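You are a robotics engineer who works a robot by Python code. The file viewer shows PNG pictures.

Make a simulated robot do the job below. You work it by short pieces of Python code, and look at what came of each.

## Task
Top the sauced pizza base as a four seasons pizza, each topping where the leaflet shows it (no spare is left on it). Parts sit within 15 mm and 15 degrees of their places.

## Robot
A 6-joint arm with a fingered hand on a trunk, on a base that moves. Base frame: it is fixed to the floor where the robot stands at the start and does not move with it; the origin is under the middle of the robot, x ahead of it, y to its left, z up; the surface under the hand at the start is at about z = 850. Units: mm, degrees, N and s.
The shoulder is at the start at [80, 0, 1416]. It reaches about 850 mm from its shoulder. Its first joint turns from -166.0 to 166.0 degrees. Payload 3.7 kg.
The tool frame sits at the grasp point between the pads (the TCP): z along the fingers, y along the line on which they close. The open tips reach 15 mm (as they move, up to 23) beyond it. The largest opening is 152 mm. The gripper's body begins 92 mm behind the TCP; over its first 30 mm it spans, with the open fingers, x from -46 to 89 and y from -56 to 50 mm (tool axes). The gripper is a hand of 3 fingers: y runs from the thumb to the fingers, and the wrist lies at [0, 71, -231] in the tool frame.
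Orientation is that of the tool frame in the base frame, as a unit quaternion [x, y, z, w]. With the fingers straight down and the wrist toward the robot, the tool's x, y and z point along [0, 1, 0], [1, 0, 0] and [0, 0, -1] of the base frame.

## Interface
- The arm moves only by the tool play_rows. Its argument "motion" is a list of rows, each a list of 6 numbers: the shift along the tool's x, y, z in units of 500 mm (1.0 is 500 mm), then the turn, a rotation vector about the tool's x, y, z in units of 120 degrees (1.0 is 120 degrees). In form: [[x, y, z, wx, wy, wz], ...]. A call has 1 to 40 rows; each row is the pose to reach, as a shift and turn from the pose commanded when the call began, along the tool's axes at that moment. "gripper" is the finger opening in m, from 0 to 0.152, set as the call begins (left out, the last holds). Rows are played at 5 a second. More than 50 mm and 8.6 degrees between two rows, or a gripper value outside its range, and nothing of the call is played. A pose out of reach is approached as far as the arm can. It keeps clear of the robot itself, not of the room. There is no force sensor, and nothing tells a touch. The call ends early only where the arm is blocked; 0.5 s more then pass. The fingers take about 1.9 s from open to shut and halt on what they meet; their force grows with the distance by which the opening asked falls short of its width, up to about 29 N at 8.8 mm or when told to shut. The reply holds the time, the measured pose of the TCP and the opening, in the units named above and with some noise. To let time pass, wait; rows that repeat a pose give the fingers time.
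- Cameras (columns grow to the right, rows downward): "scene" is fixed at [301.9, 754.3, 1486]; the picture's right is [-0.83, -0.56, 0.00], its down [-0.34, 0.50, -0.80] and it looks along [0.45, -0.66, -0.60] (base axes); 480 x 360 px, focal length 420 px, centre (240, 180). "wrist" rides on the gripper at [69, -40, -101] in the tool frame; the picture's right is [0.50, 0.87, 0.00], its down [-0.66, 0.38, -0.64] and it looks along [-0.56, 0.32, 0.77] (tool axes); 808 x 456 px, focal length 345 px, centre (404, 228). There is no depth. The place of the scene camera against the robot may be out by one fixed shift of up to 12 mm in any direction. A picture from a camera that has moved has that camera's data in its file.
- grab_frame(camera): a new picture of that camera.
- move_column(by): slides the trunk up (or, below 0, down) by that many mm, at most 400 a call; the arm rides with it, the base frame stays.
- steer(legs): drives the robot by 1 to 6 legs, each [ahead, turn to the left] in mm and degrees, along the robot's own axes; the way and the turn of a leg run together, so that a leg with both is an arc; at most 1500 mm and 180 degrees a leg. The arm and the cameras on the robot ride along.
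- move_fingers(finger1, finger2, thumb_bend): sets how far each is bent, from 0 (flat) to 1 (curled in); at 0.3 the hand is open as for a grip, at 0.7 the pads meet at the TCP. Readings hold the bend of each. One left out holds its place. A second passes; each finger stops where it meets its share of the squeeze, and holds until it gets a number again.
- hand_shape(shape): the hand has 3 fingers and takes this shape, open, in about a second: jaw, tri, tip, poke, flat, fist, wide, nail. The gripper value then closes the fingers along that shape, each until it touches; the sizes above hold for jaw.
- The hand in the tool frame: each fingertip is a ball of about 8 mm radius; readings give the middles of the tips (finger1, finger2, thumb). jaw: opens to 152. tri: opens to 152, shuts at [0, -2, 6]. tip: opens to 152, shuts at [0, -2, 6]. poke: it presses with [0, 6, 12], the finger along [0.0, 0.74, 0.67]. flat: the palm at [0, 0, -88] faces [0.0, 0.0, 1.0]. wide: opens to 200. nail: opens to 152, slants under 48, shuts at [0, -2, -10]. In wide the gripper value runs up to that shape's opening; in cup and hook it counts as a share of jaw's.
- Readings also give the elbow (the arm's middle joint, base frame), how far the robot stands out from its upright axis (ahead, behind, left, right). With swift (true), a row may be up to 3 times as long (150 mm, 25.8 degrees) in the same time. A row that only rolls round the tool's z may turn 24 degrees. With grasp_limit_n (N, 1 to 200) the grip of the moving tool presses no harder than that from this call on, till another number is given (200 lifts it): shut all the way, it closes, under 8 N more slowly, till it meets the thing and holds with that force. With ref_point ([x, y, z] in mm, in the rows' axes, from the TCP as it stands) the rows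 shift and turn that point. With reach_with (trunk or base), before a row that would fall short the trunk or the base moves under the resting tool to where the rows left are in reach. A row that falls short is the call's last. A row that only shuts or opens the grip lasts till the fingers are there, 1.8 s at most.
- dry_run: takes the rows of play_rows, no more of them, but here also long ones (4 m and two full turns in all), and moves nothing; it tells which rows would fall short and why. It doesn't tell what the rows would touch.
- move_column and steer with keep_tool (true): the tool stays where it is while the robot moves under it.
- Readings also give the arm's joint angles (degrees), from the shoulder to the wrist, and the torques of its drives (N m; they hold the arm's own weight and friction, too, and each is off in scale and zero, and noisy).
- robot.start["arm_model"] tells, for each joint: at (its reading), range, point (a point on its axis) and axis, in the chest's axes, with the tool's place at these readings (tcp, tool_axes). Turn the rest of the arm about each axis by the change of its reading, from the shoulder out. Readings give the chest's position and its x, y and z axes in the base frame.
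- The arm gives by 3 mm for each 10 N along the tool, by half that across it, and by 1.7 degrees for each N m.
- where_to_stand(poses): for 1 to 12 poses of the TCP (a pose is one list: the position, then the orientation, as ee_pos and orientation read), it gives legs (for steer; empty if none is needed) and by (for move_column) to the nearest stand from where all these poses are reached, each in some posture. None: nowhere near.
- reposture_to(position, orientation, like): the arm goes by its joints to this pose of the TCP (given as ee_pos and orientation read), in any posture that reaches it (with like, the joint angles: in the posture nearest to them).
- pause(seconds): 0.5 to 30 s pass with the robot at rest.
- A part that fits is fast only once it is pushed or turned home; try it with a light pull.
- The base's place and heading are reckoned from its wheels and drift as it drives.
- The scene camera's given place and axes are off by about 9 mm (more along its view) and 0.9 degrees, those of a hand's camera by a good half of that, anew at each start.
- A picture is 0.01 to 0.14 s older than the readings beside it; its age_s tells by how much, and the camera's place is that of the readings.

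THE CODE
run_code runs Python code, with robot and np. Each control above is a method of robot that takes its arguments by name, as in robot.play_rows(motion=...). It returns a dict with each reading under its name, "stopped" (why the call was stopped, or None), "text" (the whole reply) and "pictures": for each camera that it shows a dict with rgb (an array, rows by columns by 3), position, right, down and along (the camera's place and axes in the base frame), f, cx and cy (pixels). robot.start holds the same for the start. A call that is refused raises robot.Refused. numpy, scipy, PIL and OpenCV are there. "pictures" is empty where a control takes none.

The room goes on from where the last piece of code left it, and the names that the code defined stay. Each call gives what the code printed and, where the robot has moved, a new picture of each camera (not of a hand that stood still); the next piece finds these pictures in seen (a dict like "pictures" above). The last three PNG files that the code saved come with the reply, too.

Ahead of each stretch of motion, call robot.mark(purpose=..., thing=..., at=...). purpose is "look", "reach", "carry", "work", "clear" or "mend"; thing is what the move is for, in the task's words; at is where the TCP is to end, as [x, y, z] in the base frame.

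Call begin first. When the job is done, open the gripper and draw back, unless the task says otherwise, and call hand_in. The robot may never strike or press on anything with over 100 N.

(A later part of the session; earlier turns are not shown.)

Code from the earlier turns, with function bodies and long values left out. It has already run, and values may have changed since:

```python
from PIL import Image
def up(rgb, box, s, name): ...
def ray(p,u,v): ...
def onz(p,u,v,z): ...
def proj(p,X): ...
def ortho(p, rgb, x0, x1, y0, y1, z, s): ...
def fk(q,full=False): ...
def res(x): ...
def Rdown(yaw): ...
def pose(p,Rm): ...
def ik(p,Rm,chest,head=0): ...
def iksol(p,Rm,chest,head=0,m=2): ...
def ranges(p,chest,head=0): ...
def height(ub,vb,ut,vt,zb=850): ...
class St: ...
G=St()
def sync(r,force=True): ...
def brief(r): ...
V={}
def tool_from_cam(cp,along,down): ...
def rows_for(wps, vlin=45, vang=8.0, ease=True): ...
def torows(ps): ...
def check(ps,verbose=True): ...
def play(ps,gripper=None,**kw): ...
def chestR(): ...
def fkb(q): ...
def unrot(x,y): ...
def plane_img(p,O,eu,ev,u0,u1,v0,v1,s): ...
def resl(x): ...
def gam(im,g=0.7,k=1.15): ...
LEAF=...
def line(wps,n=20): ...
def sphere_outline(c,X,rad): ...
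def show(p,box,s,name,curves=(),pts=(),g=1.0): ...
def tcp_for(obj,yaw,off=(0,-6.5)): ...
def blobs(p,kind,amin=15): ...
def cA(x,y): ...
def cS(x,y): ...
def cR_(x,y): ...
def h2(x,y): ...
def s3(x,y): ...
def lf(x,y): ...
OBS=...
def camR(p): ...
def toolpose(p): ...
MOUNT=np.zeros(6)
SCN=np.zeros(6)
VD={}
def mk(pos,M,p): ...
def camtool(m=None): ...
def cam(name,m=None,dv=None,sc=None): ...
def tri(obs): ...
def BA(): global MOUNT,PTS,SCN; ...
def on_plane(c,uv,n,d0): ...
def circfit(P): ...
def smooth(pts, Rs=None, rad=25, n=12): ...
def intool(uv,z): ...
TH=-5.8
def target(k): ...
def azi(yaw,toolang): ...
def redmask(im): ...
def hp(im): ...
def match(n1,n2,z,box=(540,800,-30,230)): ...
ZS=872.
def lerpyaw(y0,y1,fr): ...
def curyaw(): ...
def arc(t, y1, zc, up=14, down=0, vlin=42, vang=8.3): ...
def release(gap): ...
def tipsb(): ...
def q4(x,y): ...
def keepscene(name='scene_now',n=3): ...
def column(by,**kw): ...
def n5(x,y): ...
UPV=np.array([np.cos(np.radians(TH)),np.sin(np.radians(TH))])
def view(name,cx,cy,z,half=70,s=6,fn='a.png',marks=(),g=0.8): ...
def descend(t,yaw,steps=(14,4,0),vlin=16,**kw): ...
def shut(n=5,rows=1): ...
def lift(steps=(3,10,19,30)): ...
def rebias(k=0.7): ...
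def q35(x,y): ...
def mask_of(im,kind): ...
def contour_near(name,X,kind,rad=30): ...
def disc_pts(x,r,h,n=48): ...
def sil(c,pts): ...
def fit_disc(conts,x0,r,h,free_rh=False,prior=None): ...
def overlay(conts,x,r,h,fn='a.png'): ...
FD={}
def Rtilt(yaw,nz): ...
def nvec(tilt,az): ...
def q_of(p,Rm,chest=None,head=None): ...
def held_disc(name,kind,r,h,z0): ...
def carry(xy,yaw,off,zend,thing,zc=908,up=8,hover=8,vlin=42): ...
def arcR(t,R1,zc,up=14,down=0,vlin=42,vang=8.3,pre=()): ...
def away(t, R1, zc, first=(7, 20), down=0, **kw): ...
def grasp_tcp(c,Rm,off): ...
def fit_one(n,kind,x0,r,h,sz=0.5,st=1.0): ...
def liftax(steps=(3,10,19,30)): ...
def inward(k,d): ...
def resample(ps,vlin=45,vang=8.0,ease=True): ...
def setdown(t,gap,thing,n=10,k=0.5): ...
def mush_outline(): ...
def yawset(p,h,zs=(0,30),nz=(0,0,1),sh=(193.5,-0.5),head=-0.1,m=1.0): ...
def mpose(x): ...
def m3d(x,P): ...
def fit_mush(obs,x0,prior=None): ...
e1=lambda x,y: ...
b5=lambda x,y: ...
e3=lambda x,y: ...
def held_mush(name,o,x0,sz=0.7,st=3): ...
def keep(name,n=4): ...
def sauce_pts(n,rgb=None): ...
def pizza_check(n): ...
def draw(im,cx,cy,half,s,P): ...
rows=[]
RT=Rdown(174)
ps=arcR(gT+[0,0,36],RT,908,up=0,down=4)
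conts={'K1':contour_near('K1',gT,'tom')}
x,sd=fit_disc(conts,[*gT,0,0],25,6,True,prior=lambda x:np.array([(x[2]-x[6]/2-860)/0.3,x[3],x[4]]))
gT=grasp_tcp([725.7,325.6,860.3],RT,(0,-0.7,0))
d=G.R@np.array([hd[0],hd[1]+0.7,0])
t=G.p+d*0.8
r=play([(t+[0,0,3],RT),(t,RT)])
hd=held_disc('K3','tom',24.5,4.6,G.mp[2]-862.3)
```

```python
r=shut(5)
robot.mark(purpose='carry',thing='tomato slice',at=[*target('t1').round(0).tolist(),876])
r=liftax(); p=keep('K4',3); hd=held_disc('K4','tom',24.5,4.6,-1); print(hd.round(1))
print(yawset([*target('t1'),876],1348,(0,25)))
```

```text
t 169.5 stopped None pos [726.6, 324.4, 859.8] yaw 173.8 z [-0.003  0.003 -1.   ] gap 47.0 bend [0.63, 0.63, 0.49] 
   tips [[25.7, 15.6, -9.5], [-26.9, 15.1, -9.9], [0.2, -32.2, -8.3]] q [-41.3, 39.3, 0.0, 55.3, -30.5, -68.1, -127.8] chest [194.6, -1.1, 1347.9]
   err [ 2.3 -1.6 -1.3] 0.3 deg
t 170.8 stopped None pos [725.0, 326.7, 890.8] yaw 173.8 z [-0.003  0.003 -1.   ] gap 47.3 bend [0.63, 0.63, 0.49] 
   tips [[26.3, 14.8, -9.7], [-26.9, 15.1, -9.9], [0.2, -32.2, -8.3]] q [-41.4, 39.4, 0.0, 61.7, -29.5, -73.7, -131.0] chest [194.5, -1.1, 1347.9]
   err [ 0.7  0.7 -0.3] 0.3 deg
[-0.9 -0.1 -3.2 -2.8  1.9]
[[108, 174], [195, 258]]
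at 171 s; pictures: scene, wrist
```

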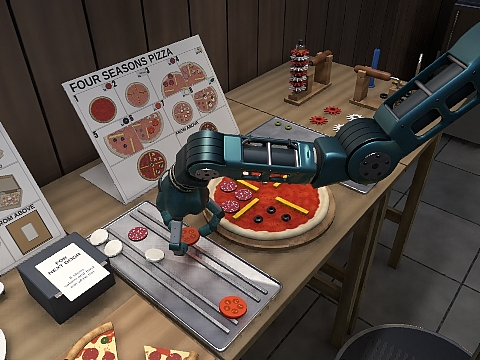

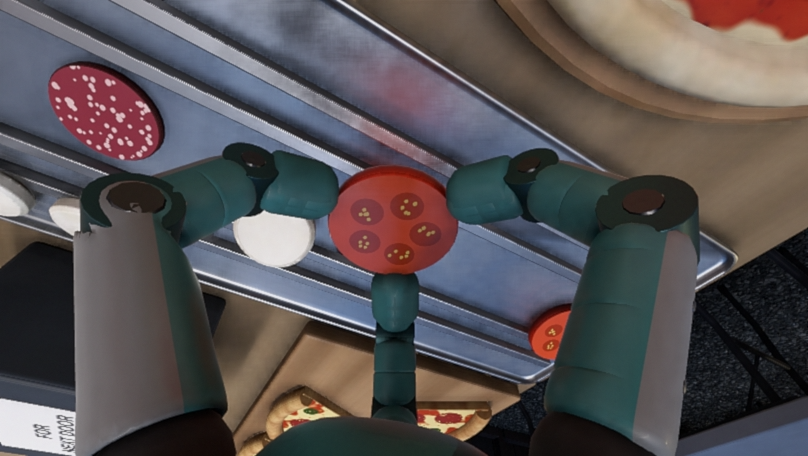

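```python
PC=np.array([674.2,103.2])
rebias(0.5)
t=carry(inward('t1',1)-UPV*1.0,113,(-0.5,-0.3),ZS+3.5,'tomato slice',up=6,zc=905)
p=keep('K5',3); pizza_check('K5'); print(p['tp'][0]+p['tp'][1]@[-0.5,-0.3,0],target('t1'),t)
view('K5',630,50,879.5,half=85,s=5,marks=[target(k) for k in LEAF]+[(*x[:2],9) for x in tipsb()]);
```

```text
t 173.5 stopped None pos [626.1, 26.6, 883.6] yaw 113.2 z [ 0.    -0.002 -1.   ] gap 47.3 bend [0.63, 0.63, 0.49] 
   tips [[26.3, 14.8, -9.7], [-26.9, 15.1, -9.9], [0.3, -32.7, -8.9]] q [-16.1, 9.8, 0.0, 109.3, -42.1, -107.7, -114.6] chest [194.5, -1.3, 1347.9]
   err [-2.6 -0.3  0.1] 0.2 deg
pizza [675.  103.7] 313
[626.76332635  26.82274482 883.88076169] [629.76768791  25.80897776] [628.69323779  26.85805305 875.5       ]
at 173 s; pictures: scene, wrist, a.png
```

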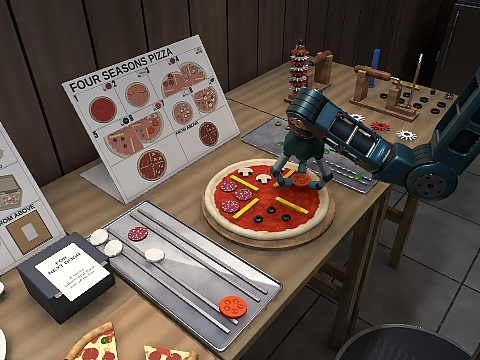

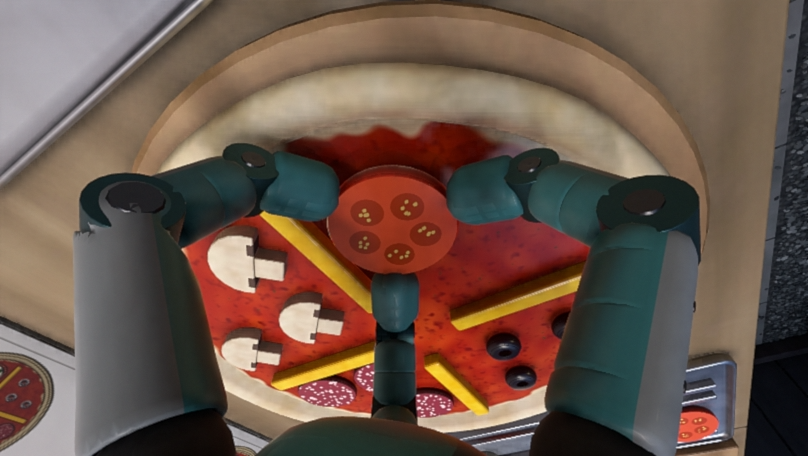

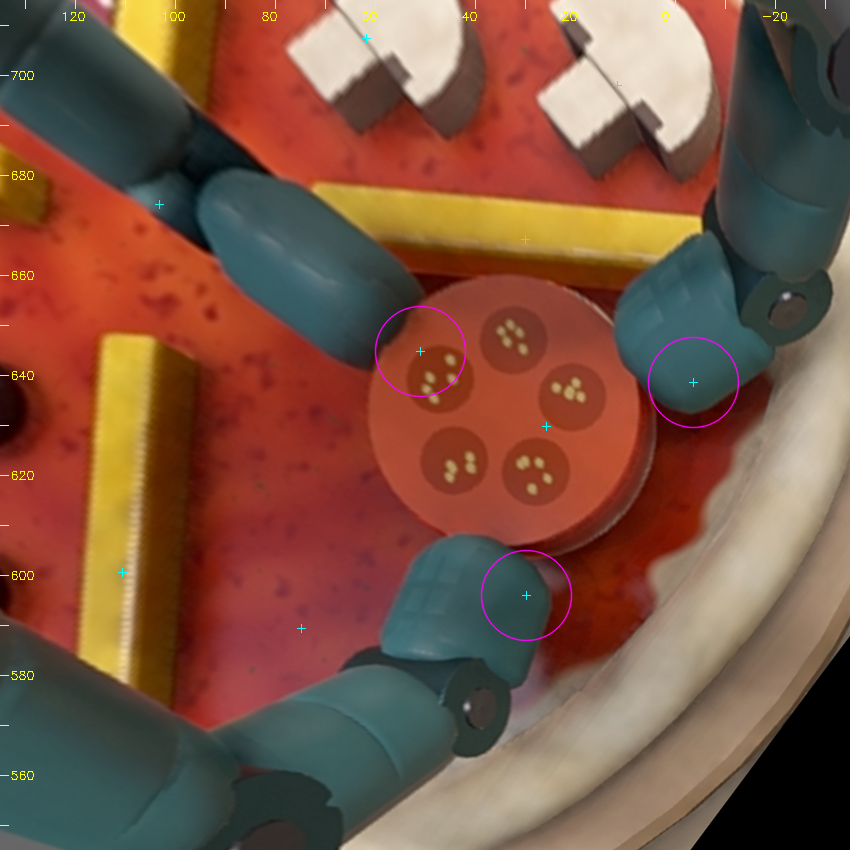

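```python
setdown(t+[0.3,0,0],52,'tomato slice',k=0.6); keep('K6',2); pizza_check('K6')
def tiltset(p,h,nz): return yawset(p,h,(0,30),nz)
for h in (1440,1455,1470):
    print(h,tiltset([568,391,860],h,nvec(11,264)),yawset([*target('t2'),876],h,(0,22)))
```

```text
t 174.2 stopped None pos [629.8, 26.8, 875.0] yaw 113.2 z [-0.002 -0.002 -1.   ] gap 47.3 bend [0.63, 0.63, 0.49] 
   tips [[26.3, 14.8, -9.7], [-26.9, 15.1, -9.9], [0.3, -32.7, -8.9]] q [-16.0, 9.8, 0.0, 107.5, -41.7, -106.2, -113.5] chest [194.6, -1.3, 1347.9]
   err [ 0.8 -0.1 -0.5] 0.2 deg
[-0.16, 6.03, -0.34, 4.05, -0.47, 0.43, 0.19]
t 175.3 stopped None pos [629.9, 27.0, 875.4] yaw 113.2 z [ 0.    -0.002 -1.   ] gap 51.0 bend [0.6, 0.6, 0.48] 
   tips [[29.6, 16.7, -6.6], [-28.7, 16.4, -6.2], [0.6, -33.0, -7.9]] q [-16.0, 9.8, 0.0, 107.5, -41.7, -106.2, -113.5] chest [194.5, -1.3, 1347.9]
   err [ 0.9  0.1 -0.1] 0.2 deg
[0.16, 5.3, -0.03, 4.11, -0.38, 0.46, 0.26]
pizza [674.2 104.1] 253
1440 [[-60, -9], [99, 222], [237, 258]] [[93, 186], [201, 258]]
1455 [[-60, -24], [111, 222], [237, 258]] [[90, 186], [201, 258]]
1470 [[-60, -36], [123, 222], [237, 258]] [[-60, -57], [84, 186], [201, 258]]
at 175 s; pictures: scene, wrist
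```

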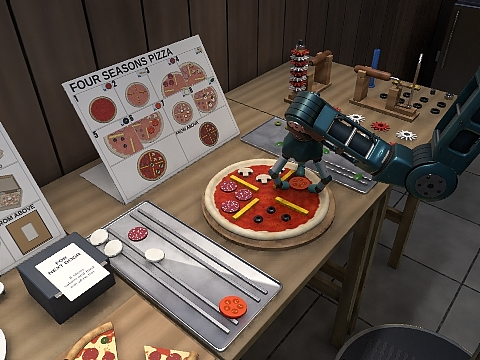

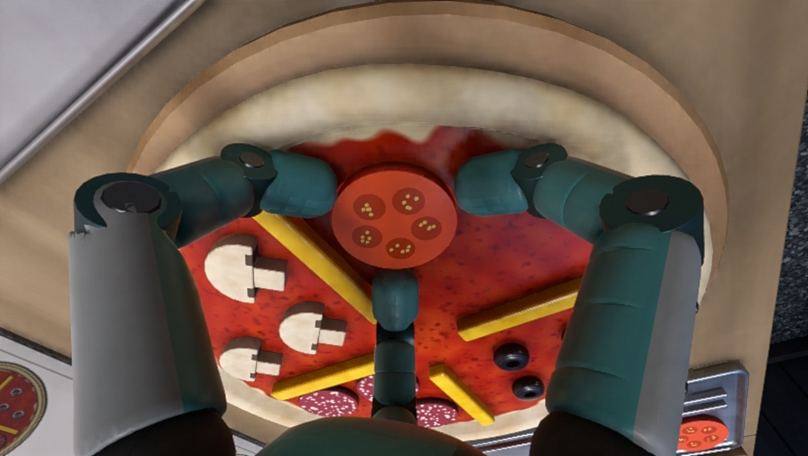

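```python
robot.mark(purpose='clear',thing='tomato slice',at=(G.p+[0,0,122]).round(0).tolist())
r=column(122); p=keep('L0',4); pizza_check('L0'); rebias(0.6)
nT=nvec(10.5,264); RT=Rtilt(144,nT); cT=np.array([568,393,859.3]); gT=grasp_tcp(cT,RT,(0,-0.7,-2))
robot.mark(purpose='reach',thing='tomato slice',at=gT.round(0).tolist())
ps=resample(smooth([gT+nT*60+[10,-50,10],gT+nT*36],[Rtilt(140,nvec(8,264)),RT],50),42,8.3); assert check(ps)==0
d=robot.dry_run(motion=torows(ps)); assert 'every row' in d['text'], d['text']
r=play(ps,gripper=55); p=keep('L1',4)
conts={'L1':contour_near('L1',cT,'tom')}
x,sd=fit_disc(conts,[*cT,-1,-10.5],24.5,4.6,False); print(x.round(1),sd)
view('L1',568,393,860,half=70,s=6,marks=[(x[0],x[1],24.5)]);
view('L0',660,90,878,half=140,s=3.5,fn='b.png',marks=[target(k) for k in LEAF]);
```

```text
t 177.3 stopped None pos [630.2, 26.9, 996.9] yaw 113.2 z [-0.002 -0.002 -1.   ] gap 51.5 bend [0.6, 0.6, 0.46] 
   tips [[29.6, 16.7, -6.6], [-28.7, 16.4, -6.2], [0.1, -35.7, -7.4]] q [-16.0, 9.9, 0.0, 107.8, -41.8, -106.6, -113.8] chest [192.6, -0.2, 1466.7]
   err [ 1.2  0.  -0.6]
pizza [675.6 103.7] 525
t 179.9 stopped None pos [567.2, 387.7, 893.4] yaw 144.2 z [ 0.019  0.179 -0.984] gap 53.5 bend [0.58, 0.58, 0.47] 
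   tips [[31.2, 17.9, -5.7], [-31.0, 17.6, -5.3], [-0.2, -36.2, -5.3]] q [-59.3, 29.0, 0.0, 55.8, -35.7, -81.9, -77.1] chest [192.5, -0.3, 1466.7]
   err [0.4 0.5 0.6] 0.3 deg
[569.3 393.7 861.7  -0.   -9.1] 0.3313046189591234
at 180 s; pictures: scene, wrist, a.png, b.png
```

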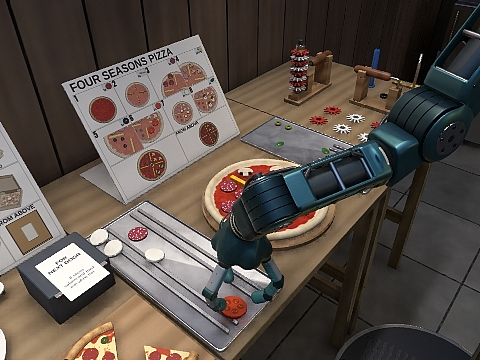

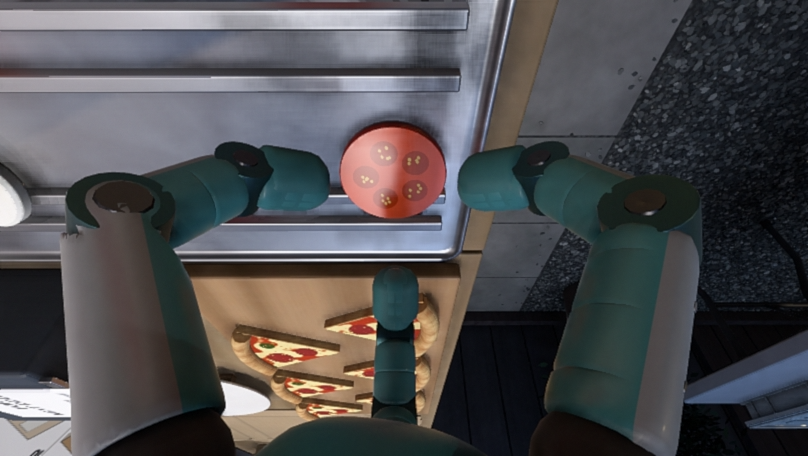

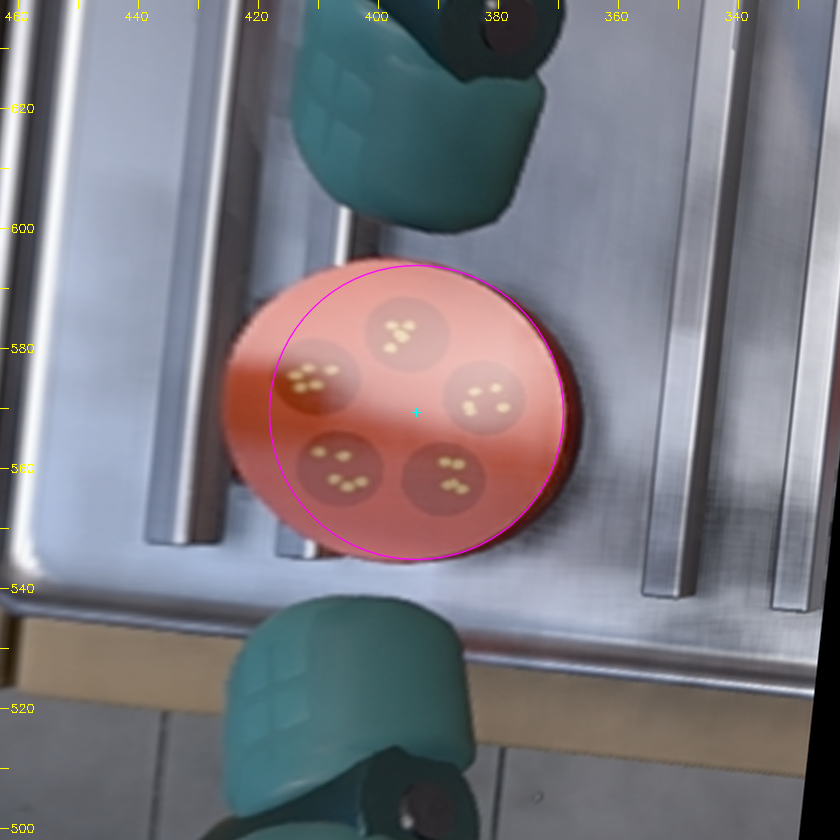

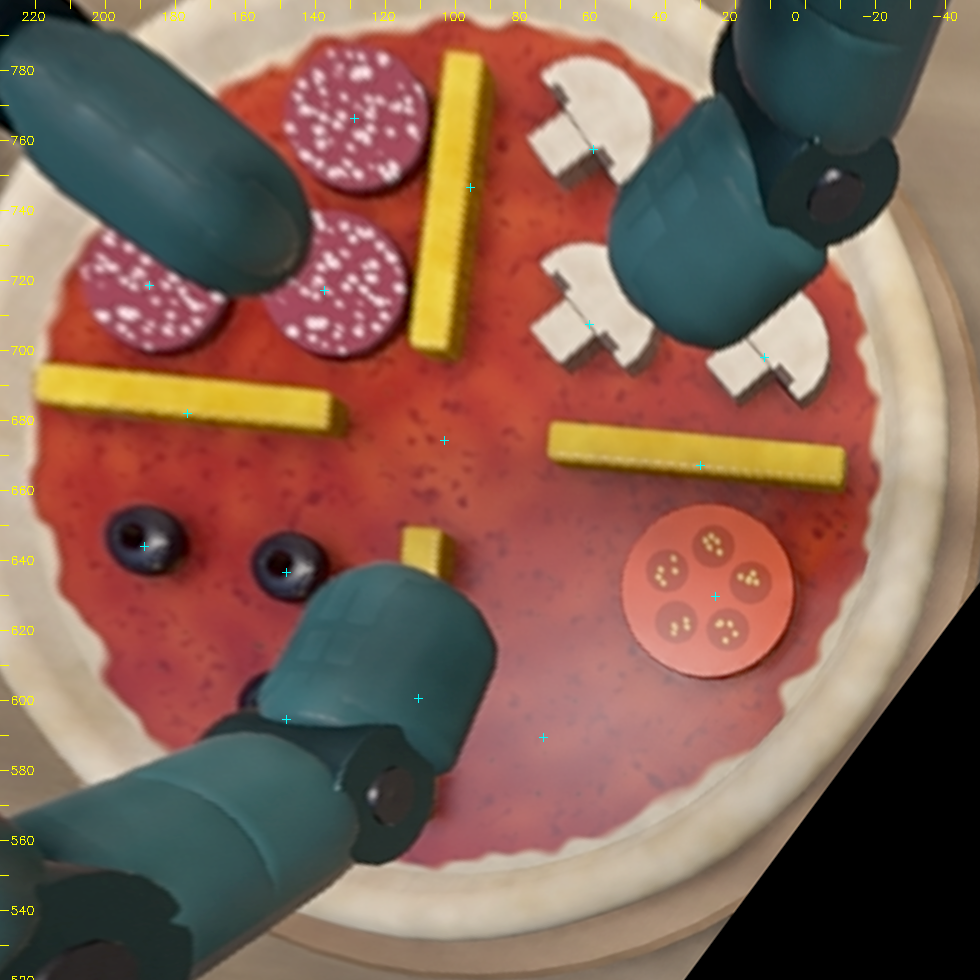

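```python
cT=np.array([569.4,394.8,860]); gT=grasp_tcp(cT,RT,(0,-0.7,-1.5)); print(gT)
rebias(0.6)
r=play([(gT+nT*dz,RT) for dz in (22,11,5.5,4)]); print(r['joint torques']); print(tipsb().round(1))
p=keep('L2',2); hd=held_disc('L2','tom',24.7,4.6,(G.mp-cT)@nT); print(hd.round(1))
d=G.R@np.array([hd[0],hd[1]+0.7,0]); print(d)
if np.linalg.norm(d)<3:
    t=G.p+d*0.8-nT*3.7
    r=play([(t+nT*2,RT),(t,RT)],gripper=50); print(r['joint torques']); print(tipsb().round(1))
    p=keep('L3',2); hd=held_disc('L3','tom',24.7,4.6,(G.mp-cT)@nT); print(hd.round(1))
```

```text
[568.86164868 395.47747683 858.58890007]
t 181.1 stopped None pos [567.8, 396.7, 862.6] yaw 144.2 z [ 0.023  0.184 -0.983] gap 53.3 bend [0.58, 0.58, 0.47] 
   tips [[31.2, 17.9, -5.7], [-31.0, 17.6, -5.3], [-0.2, -36.2, -5.3]] q [-59.6, 33.2, 0.0, 41.2, -37.3, -73.3, -70.2] chest [192.6, -0.0, 1466.7]
   err [-1.   1.9  0.1] 0.4 deg
[-0.91, 10.16, -0.26, 4.29, -0.35, 0.18, 0.2]
[[534.8 381.4 864.8]
 [571.7 430.5 874.4]
 [597.  374.8 864.6]]
[-1.5 -0.4  3.1  2.   0.3]
[0.62464326 1.34176881 0.25942118]
t 181.8 stopped None pos [569.3, 397.5, 859.1] yaw 144.2 z [ 0.021  0.183 -0.983] gap 53.0 bend [0.62, 0.62, 0.47] 
   tips [[27.6, 15.4, -7.3], [-25.9, 14.5, -6.5], [0.3, -30.3, -9.4]] q [-59.6, 34.6, 0.0, 37.6, -37.7, -71.7, -69.0] chest [192.2, -0.0, 1466.8]
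   err [-0.1  1.   0. ] 0.3 deg
[-0.06, 10.15, -0.36, 4.33, -0.73, 0.36, 0.3]
[[540.4 383.3 863.3]
 [572.7 425.3 870.9]
 [593.4 377.9 865.5]]
[-1.8  0.2 -0.5  1.6  0.3]
at 182 s; pictures: scene, wrist
```

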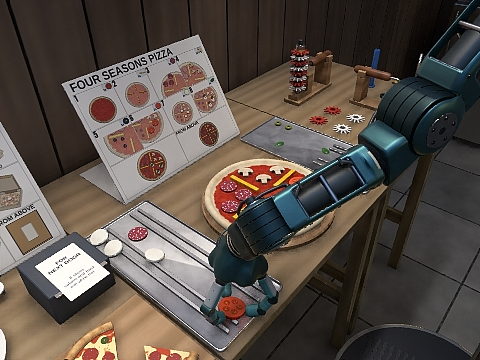

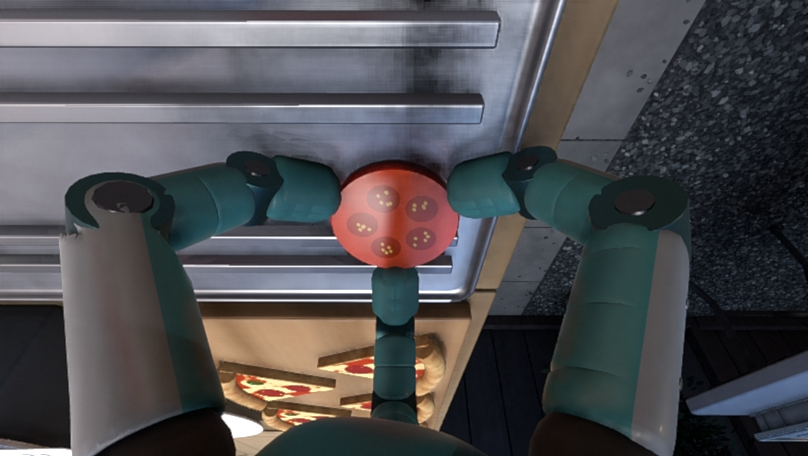

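```python
r=shut(5)
robot.mark(purpose='carry',thing='tomato slice',at=[*target('t2').round(0).tolist(),876])
r=liftax(); p=keep('L4',3); hd=held_disc('L4','tom',24.5,4.6,-1); print(hd.round(1))
```

```text
t 182.5 stopped None pos [569.3, 397.2, 859.2] yaw 144.2 z [ 0.022  0.181 -0.983] gap 51.6 bend [0.61, 0.62, 0.5] 
   tips [[27.6, 15.4, -7.3], [-27.3, 14.9, -7.6], [0.3, -30.3, -9.4]] q [-59.6, 34.6, 0.0, 37.7, -37.7, -71.7, -69.0] chest [192.1, 0.3, 1466.3]
   err [-0.1  0.7  0.1] 0.3 deg
t 183.7 stopped None pos [569.3, 391.9, 887.8] yaw 144.2 z [ 0.022  0.181 -0.983] gap 50.6 bend [0.62, 0.62, 0.49] 
   tips [[27.6, 16.3, -8.3], [-27.3, 14.8, -8.6], [0.3, -30.3, -9.4]] q [-59.4, 29.7, 0.0, 53.3, -36.1, -80.2, -75.7] chest [192.9, -1.6, 1467.1]
   err [ 0.5  0.8 -0.8] 0.3 deg
[-1.7 -0.   0.4 -1.7  3.8]
at 184 s; pictures: scene, wrist
```

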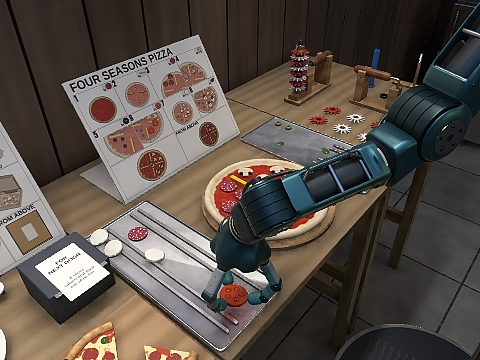

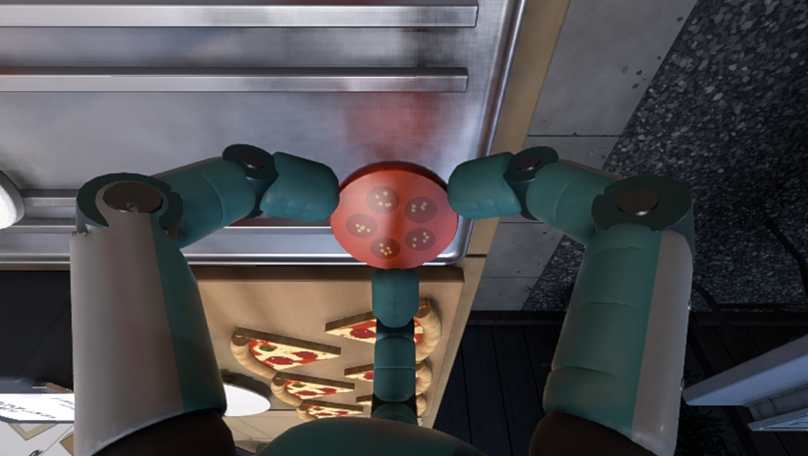

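```python
RIGHT=np.array([np.sin(np.radians(TH)),-np.cos(np.radians(TH))])
rebias(0.5)
t=carry(inward('t2',1)+RIGHT*1.0,88,(-1.3,0),ZS+4.6,'tomato slice',up=8,zc=905)
p=keep('L5',3); pizza_check('L5'); print(p['tp'][0]+p['tp'][1]@[-1.3,0,0],target('t2'),t)
view('L5',610,70,879.5,half=85,s=5,marks=[target(k) for k in LEAF]+[(*x[:2],9) for x in tipsb()]);
```

```text
t 186.4 stopped None pos [587.0, 75.4, 885.1] yaw 88.2 z [-0.002  0.    -1.   ] gap 50.5 bend [0.62, 0.62, 0.49] 
   tips [[27.6, 16.3, -8.3], [-27.4, 17.6, -8.3], [0.3, -30.3, -9.4]] q [-25.0, 8.5, 0.0, 85.1, -37.6, -109.7, -71.3] chest [192.9, -1.6, 1467.1]
   err [-2.   1.2  0.5] 0.2 deg
pizza [674.4 103.2] 234
[588.67821294  75.86440281 884.96046188] [589.41701279  74.85977288] [588.96516548  74.22728685 876.6       ]
at 186 s; pictures: scene, wrist, a.png
```

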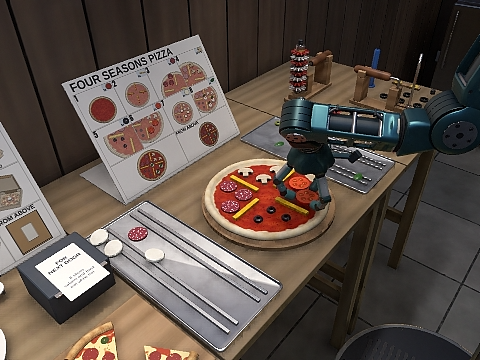

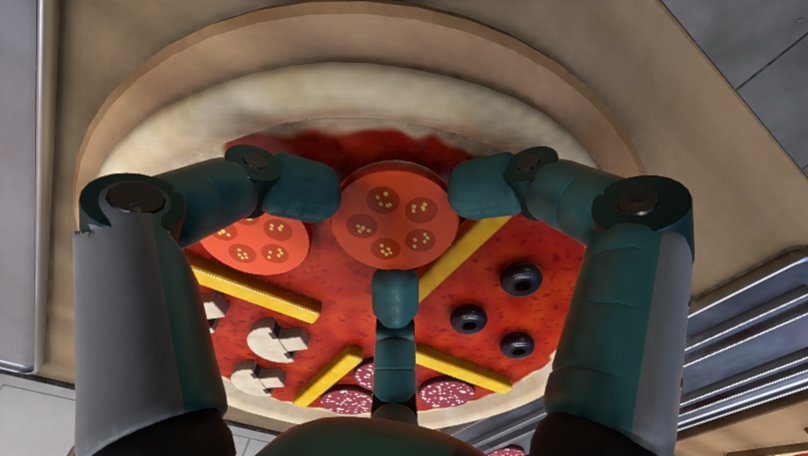

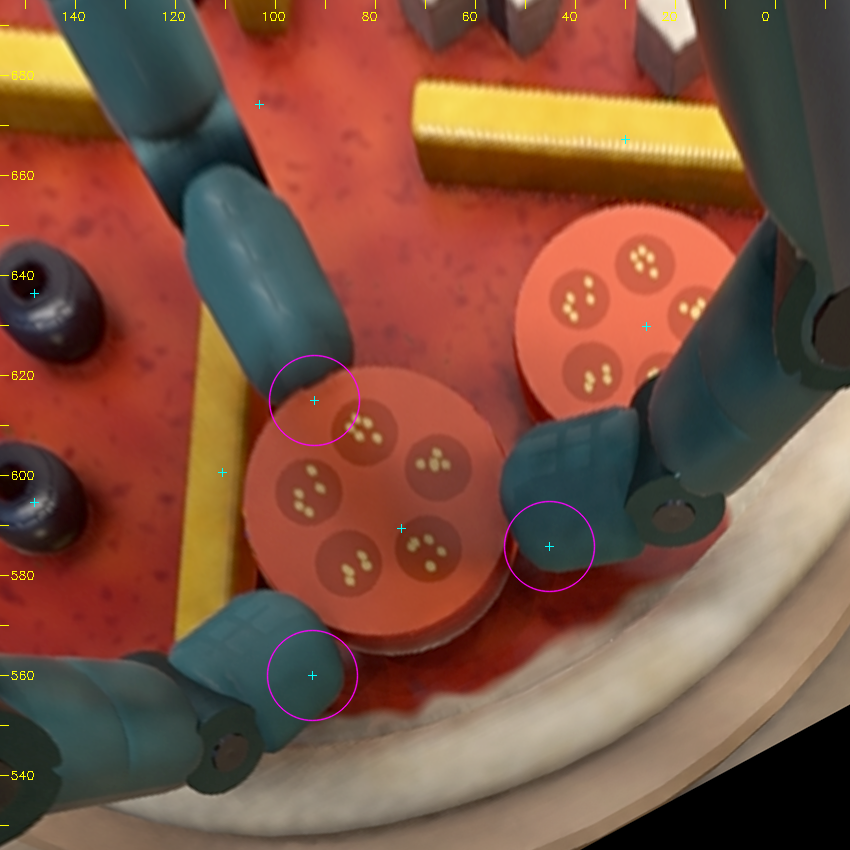

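```python
setdown(t+[0.6,0,0],54,'tomato slice',k=0.6); keep('L6',2); pizza_check('L6')
keepscene()
show(V['E1'],(200,190,560,400),4.4,'a.png',g=0.7)
show(V['K1'],(0,40,330,456),3,'b.png',g=0.6)
show(V['scene_now'],(10,200,200,335),8,'c.png',g=0.7)
```

```text
t 187.2 stopped None pos [589.7, 74.8, 875.6] yaw 87.7 z [-0.002  0.    -1.   ] gap 50.5 bend [0.62, 0.62, 0.49] 
   tips [[27.6, 16.3, -8.3], [-27.4, 17.6, -8.3], [0.3, -30.3, -9.4]] q [-24.8, 9.1, 0.0, 82.4, -37.1, -108.2, -69.7] chest [192.9, -1.7, 1467.1]
   err [ 0.1  0.6 -1. ] 0.3 deg
[-0.39, 6.23, -0.42, 3.99, -0.48, 0.02, 0.25]
t 187.7 stopped None pos [589.8, 74.7, 875.7] yaw 87.7 z [-0.002  0.    -1.   ] gap 51.3 bend [0.61, 0.61, 0.49] 
   tips [[27.7, 15.6, -6.3], [-27.6, 16.3, -5.1], [-0.6, -32.0, -8.1]] q [-24.8, 9.1, 0.0, 82.4, -37.1, -108.2, -69.8] chest [192.9, -1.7, 1467.1]
   err [ 0.2  0.5 -0.9] 0.3 deg
[-0.74, 5.24, -0.26, 3.68, -0.51, -0.08, 0.22]
pizza [674.8 101.5] 209
at 188 s; pictures: scene, wrist, a.png, b.png, c.png
```

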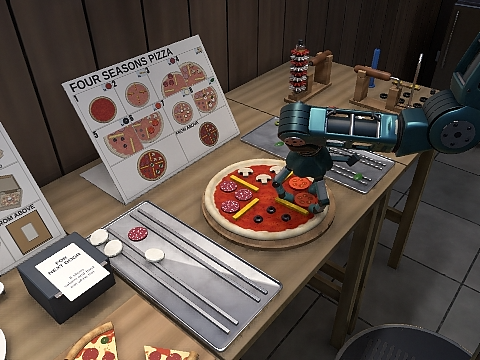

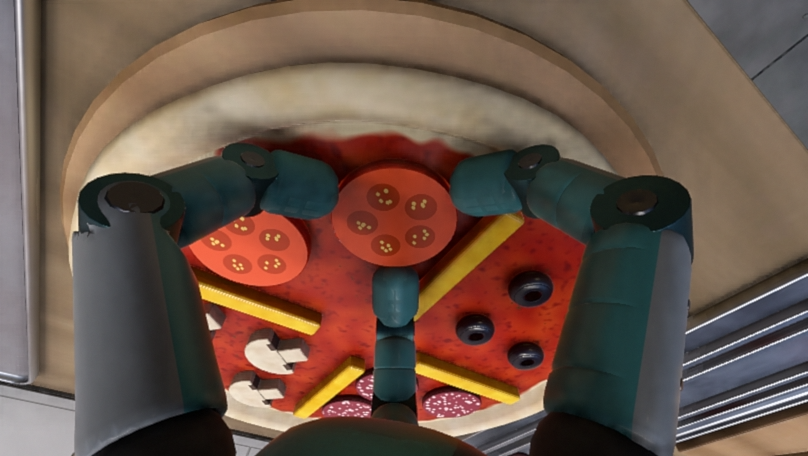

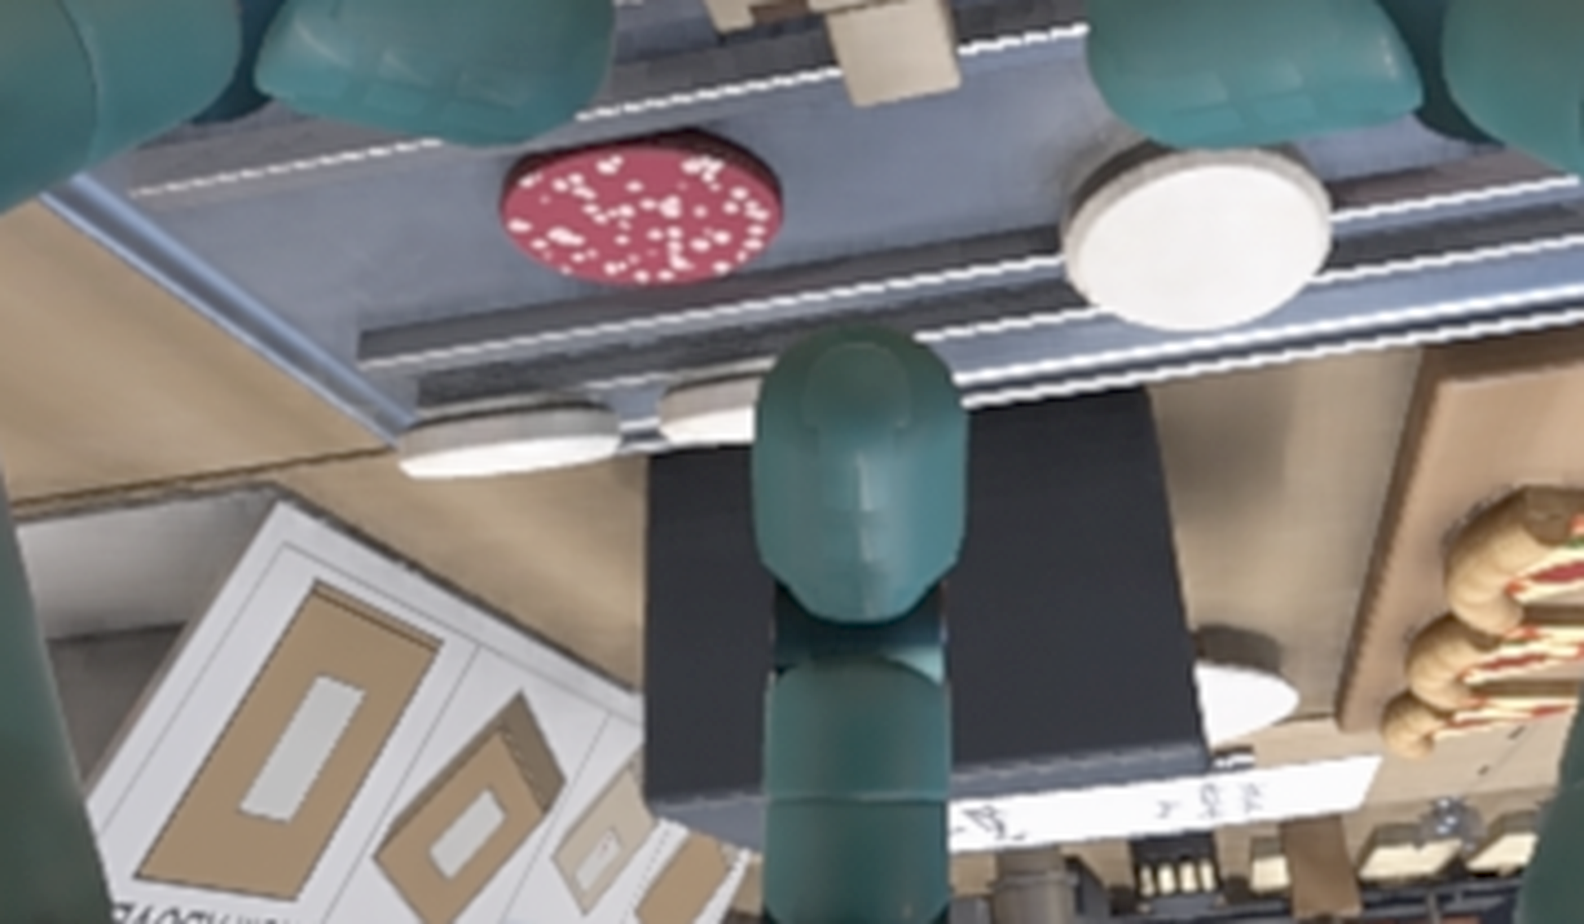

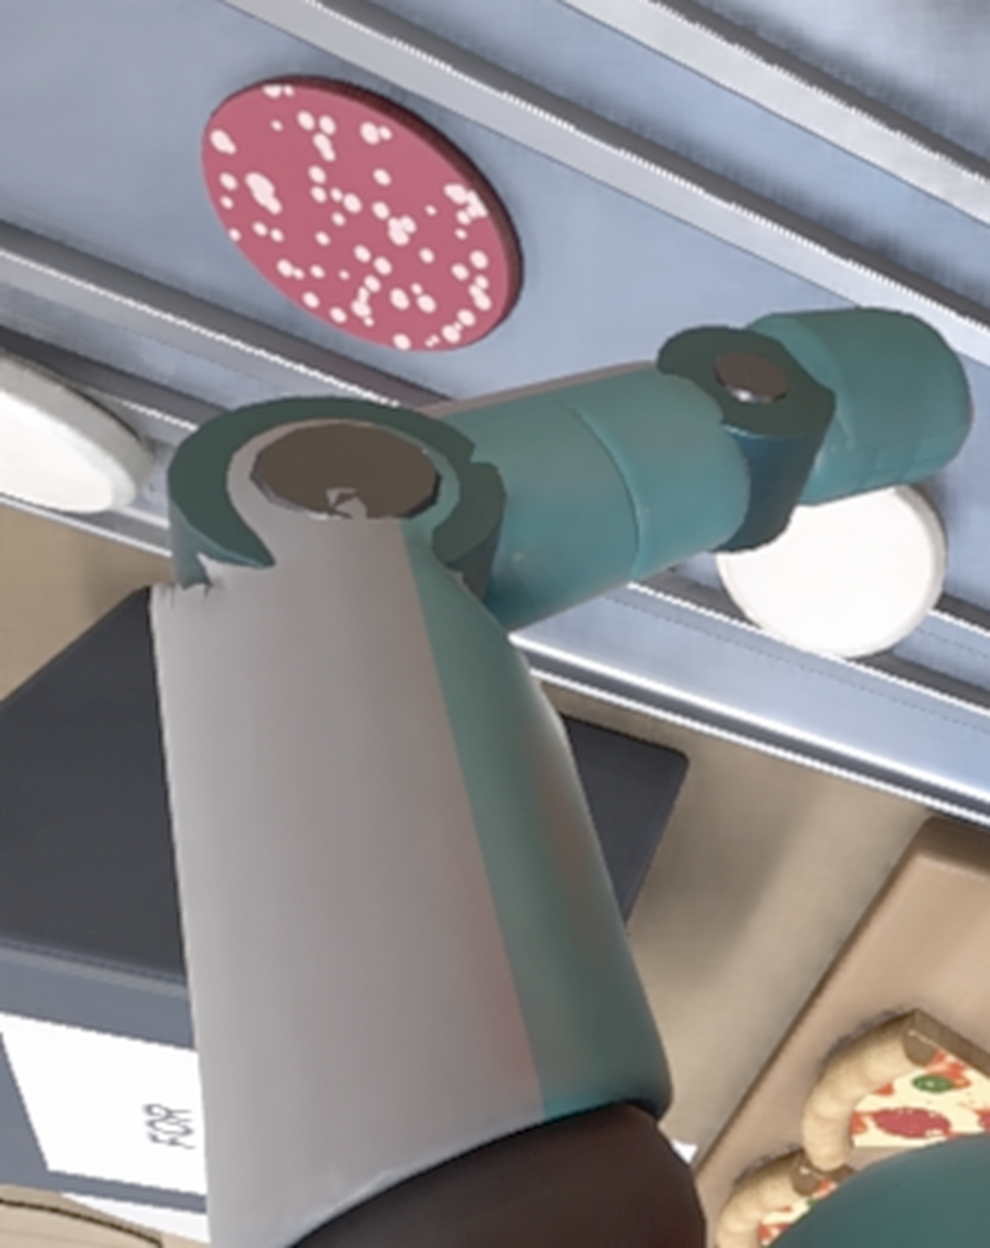

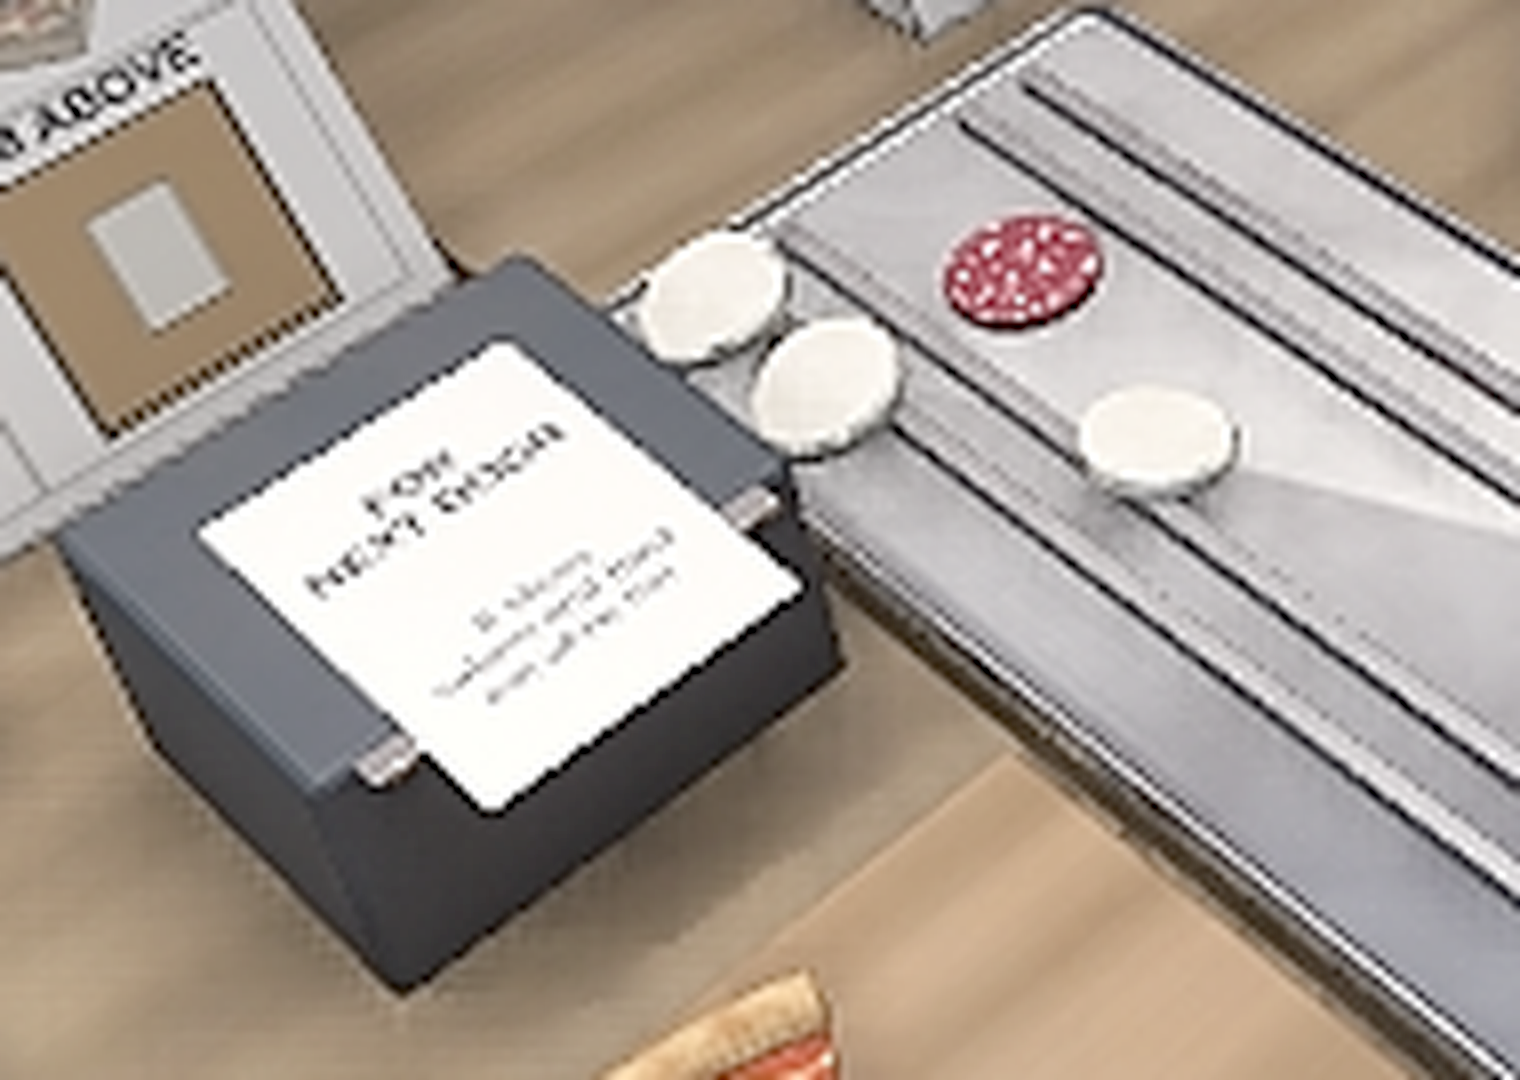

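```python
ea=lambda x,y:(200+x/4.4,190+y/4.4); kb=lambda x,y:(x/3,40+y/3); sc8=lambda x,y:(10+x/8,200+y/8)
OBS.update({
'sal1':{'E1':ea(642,210),'K1':kb(360,215),'scene':sc8(1021,270)},
'boxNB':{'K1':kb(688,757),'scene':sc8(845,662)},
'boxFT':{'E1':ea(648,812),'scene':sc8(520,255)},
'boxNT':{'E1':ea(1206,768),'scene':sc8(783,460)},
'paperNR':{'E1':ea(1381,756),'scene':sc8(805,585)},
'mz3':{'E1':ea(1197,244),'B1':(192.5,78.5),'scene':sc8(1159,437)},
'mz1':{'E1':ea(512,453),'scene':sc8(712,292)},
'railC':{'E1':ea(362,368),'scene':sc8(780,226)},
'lf2':{'E1':ea(279,500),'scene':sc8(452,277)},
'brd':{'E1':ea(1425,350),'K1':kb(925,826),'scene':sc8(1018,760)},
't1c':{'K1':tuple(proj(cam('K1'),[725.7,326.1,864.4])),'scene':(565.5/3,739/3)},
})
M0,S0,VD0=MOUNT.copy(),SCN.copy(),dict(VD)
BA()
```

```text
mount [ 3.53  1.93 -9.95  0.27  0.07 -0.26] [0.44 1.51 1.35 0.15 0.16 0.09] 
scene [ 0.17 10.43  3.95  0.16  0.07  0.34] [4.17 3.03 5.24 0.25 0.21 0.21]
A [ 0.81  0.2  -0.28 -0.02 -0.08  0.01]
B [-0.41 -0.04  0.26 -0.03  0.02  0.07]
B1 [ 0.17 -0.36 -0.11 -0.01  0.   -0.03]
E1 [-0.18 -0.41  0.34  0.01 -0.02  0.07]
K1 [ 0.1   0.73 -0.05  0.02 -0.   -0.03]
drive [-0.66 -0.68  0.18 -0.08  0.03 -0.01]
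leaf1 [-0.21  0.19 -0.24  0.07  0.03 -0.  ]
start [-1.75 -1.05 -0.02 -0.02  0.06 -0.58]
rms 0.29 [(('g2', 'start'), [-2.2, 0.5])]
pBR [ 904.2 -115.   862.4] [0.9 0.8 2. ]
sBR [ 900.7 -123.9  855. ] [0.9 0.8 2. ]
pBL [925.5  84.  862.3] [1.3 1.  2.2]
sBL [943.1 293.4 857.5] [1.5 1.6 2.2]
d78 [957.8 -20.2 938.3] [1.1 0.8 2. ]
lt1 [927.4 -36.3 887.3] [0.9 0.8 2. ]
lt2 [923.3 -25.1 877.9] [0.9 0.8 2. ]
lc [933.8 -17.5 894.4] [1.  0.8 2. ]
o1 [ 861.3 -104.6  859.3] [1.3 1.2 2.2]
g1 [ 795.6 -225.9  859.7] [1.2 0.7 2.8]
g2 [ 833.6 -229.4  860.1] [1.3 0.7 2.7]
b1t [ 781.  -121.8  857.1] [1.  1.2 2.3]
b1 [ 774.4 -136.9  856. ] [1.  1.  2.3]
b2t [ 663.8 -186.9  855.3] [0.6 0.8 2.3]
b2 [ 651.1 -174.9  855.6] [0.7 1.  2.5]
b3 [ 529.3 -101.5  861.7] [1.2 1.4 2.4]
r1 [ 641.5 -209.8  861.6] [0.7 0.7 2.3]
r2 [ 643.9 -188.5  862.1] [0.7 0.8 2.2]
ge1 [ 740.9 -322.   855.5] [1.2 1.1 2.9]
ge2 [ 732.6 -407.6  854.1] [1.3 1.8 3.2]
ge3 [ 496.6 -293.7  859.1] [1.3 1.5 3.7]
o3 [ 678.6 -137.8  859.3] [0.7 1.2 2.5]
o2 [ 686.  -101.7  859.3] [0.7 1.6 2.3]
p1b [ 864.7 -127.2  863.7] [2.4 1.8 2.8]
p3b [ 583.7 -155.   861.1] [1.3 1.6 3. ]
sal1 [846.3 349.3 859.1] [1.  1.3 1.9]
boxNB [789.3 466.  854.4] [0.8 1.7 2.1]
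boxFT [894.4 456.6 925.2] [1.2 1.7 2. ]
boxNT [789.2 468.3 927.6] [0.8 1.8 2. ]
paperNR [758.5 489.9 926.2] [0.9 1.8 2. ]
mz3 [768.8 380.3 867.1] [0.6 1.1 1.8]
mz1 [899.4 407.3 868.5] [1.3 1.6 2. ]
railC [910.7 375.9 861.6] [1.4 1.5 2. ]
lf2 [972.2 435.9 857.2] [1.7 1.7 2.1]
brd [733.3 465.2 857.4] [0.7 1.7 2. ]
t1c [726.2 325.5 868.6] [0.6 1.2 2.2]
at 188 s; pictures: none, as the robot has not moved
```

```python
MOUNT=M0.copy(); VD.clear(); VD.update(VD0); SCN[2]-=1.6
def endpos(legs,x=193.8,y=-2.9,h=-0.1):
    for d,a in legs:
        if abs(a)<1e-6: x+=d*np.cos(np.radians(h)); y+=d*np.sin(np.radians(h))
        else:
            ch=d*np.sinc(np.radians(a)/2/np.pi); x+=ch*np.cos(np.radians(h+a/2)); y+=ch*np.sin(np.radians(h+a/2)); h+=a
    return round(x),round(y),round(h,1)
for X in (905,1000,1060,1120,1200,1300):
    w=robot.where_to_stand(poses=[pose([X,400,857],Rdown(138))]); print(X,w['text'].replace('\n',' '),endpos(w['legs']) if w.get('legs') else None)
show(V['scene_now'],(320,300,480,360),8,'a.png',g=0.55)
show(V['C1'],(560,120,808,456),3,'b.png',g=0.55)
show(V['H'],(560,120,808,456),3,'c.png',g=0.55)
```

```text
905 legs: [[0.0, 33.7], [270.4, 0.0], [0.0, -33.7]] by: -200.0 (419, 147, -0.1)
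1000 legs: [[0.0, 33.7], [270.4, 0.0], [0.0, -33.7]] by: -400.0 (419, 147, -0.1)
1060 legs: None by: None None
1120 legs: None by: None None
1200 legs: None by: None None
1300 legs: None by: None None
at 188 s; pictures: scene, wrist, a.png, b.png, c.png
```

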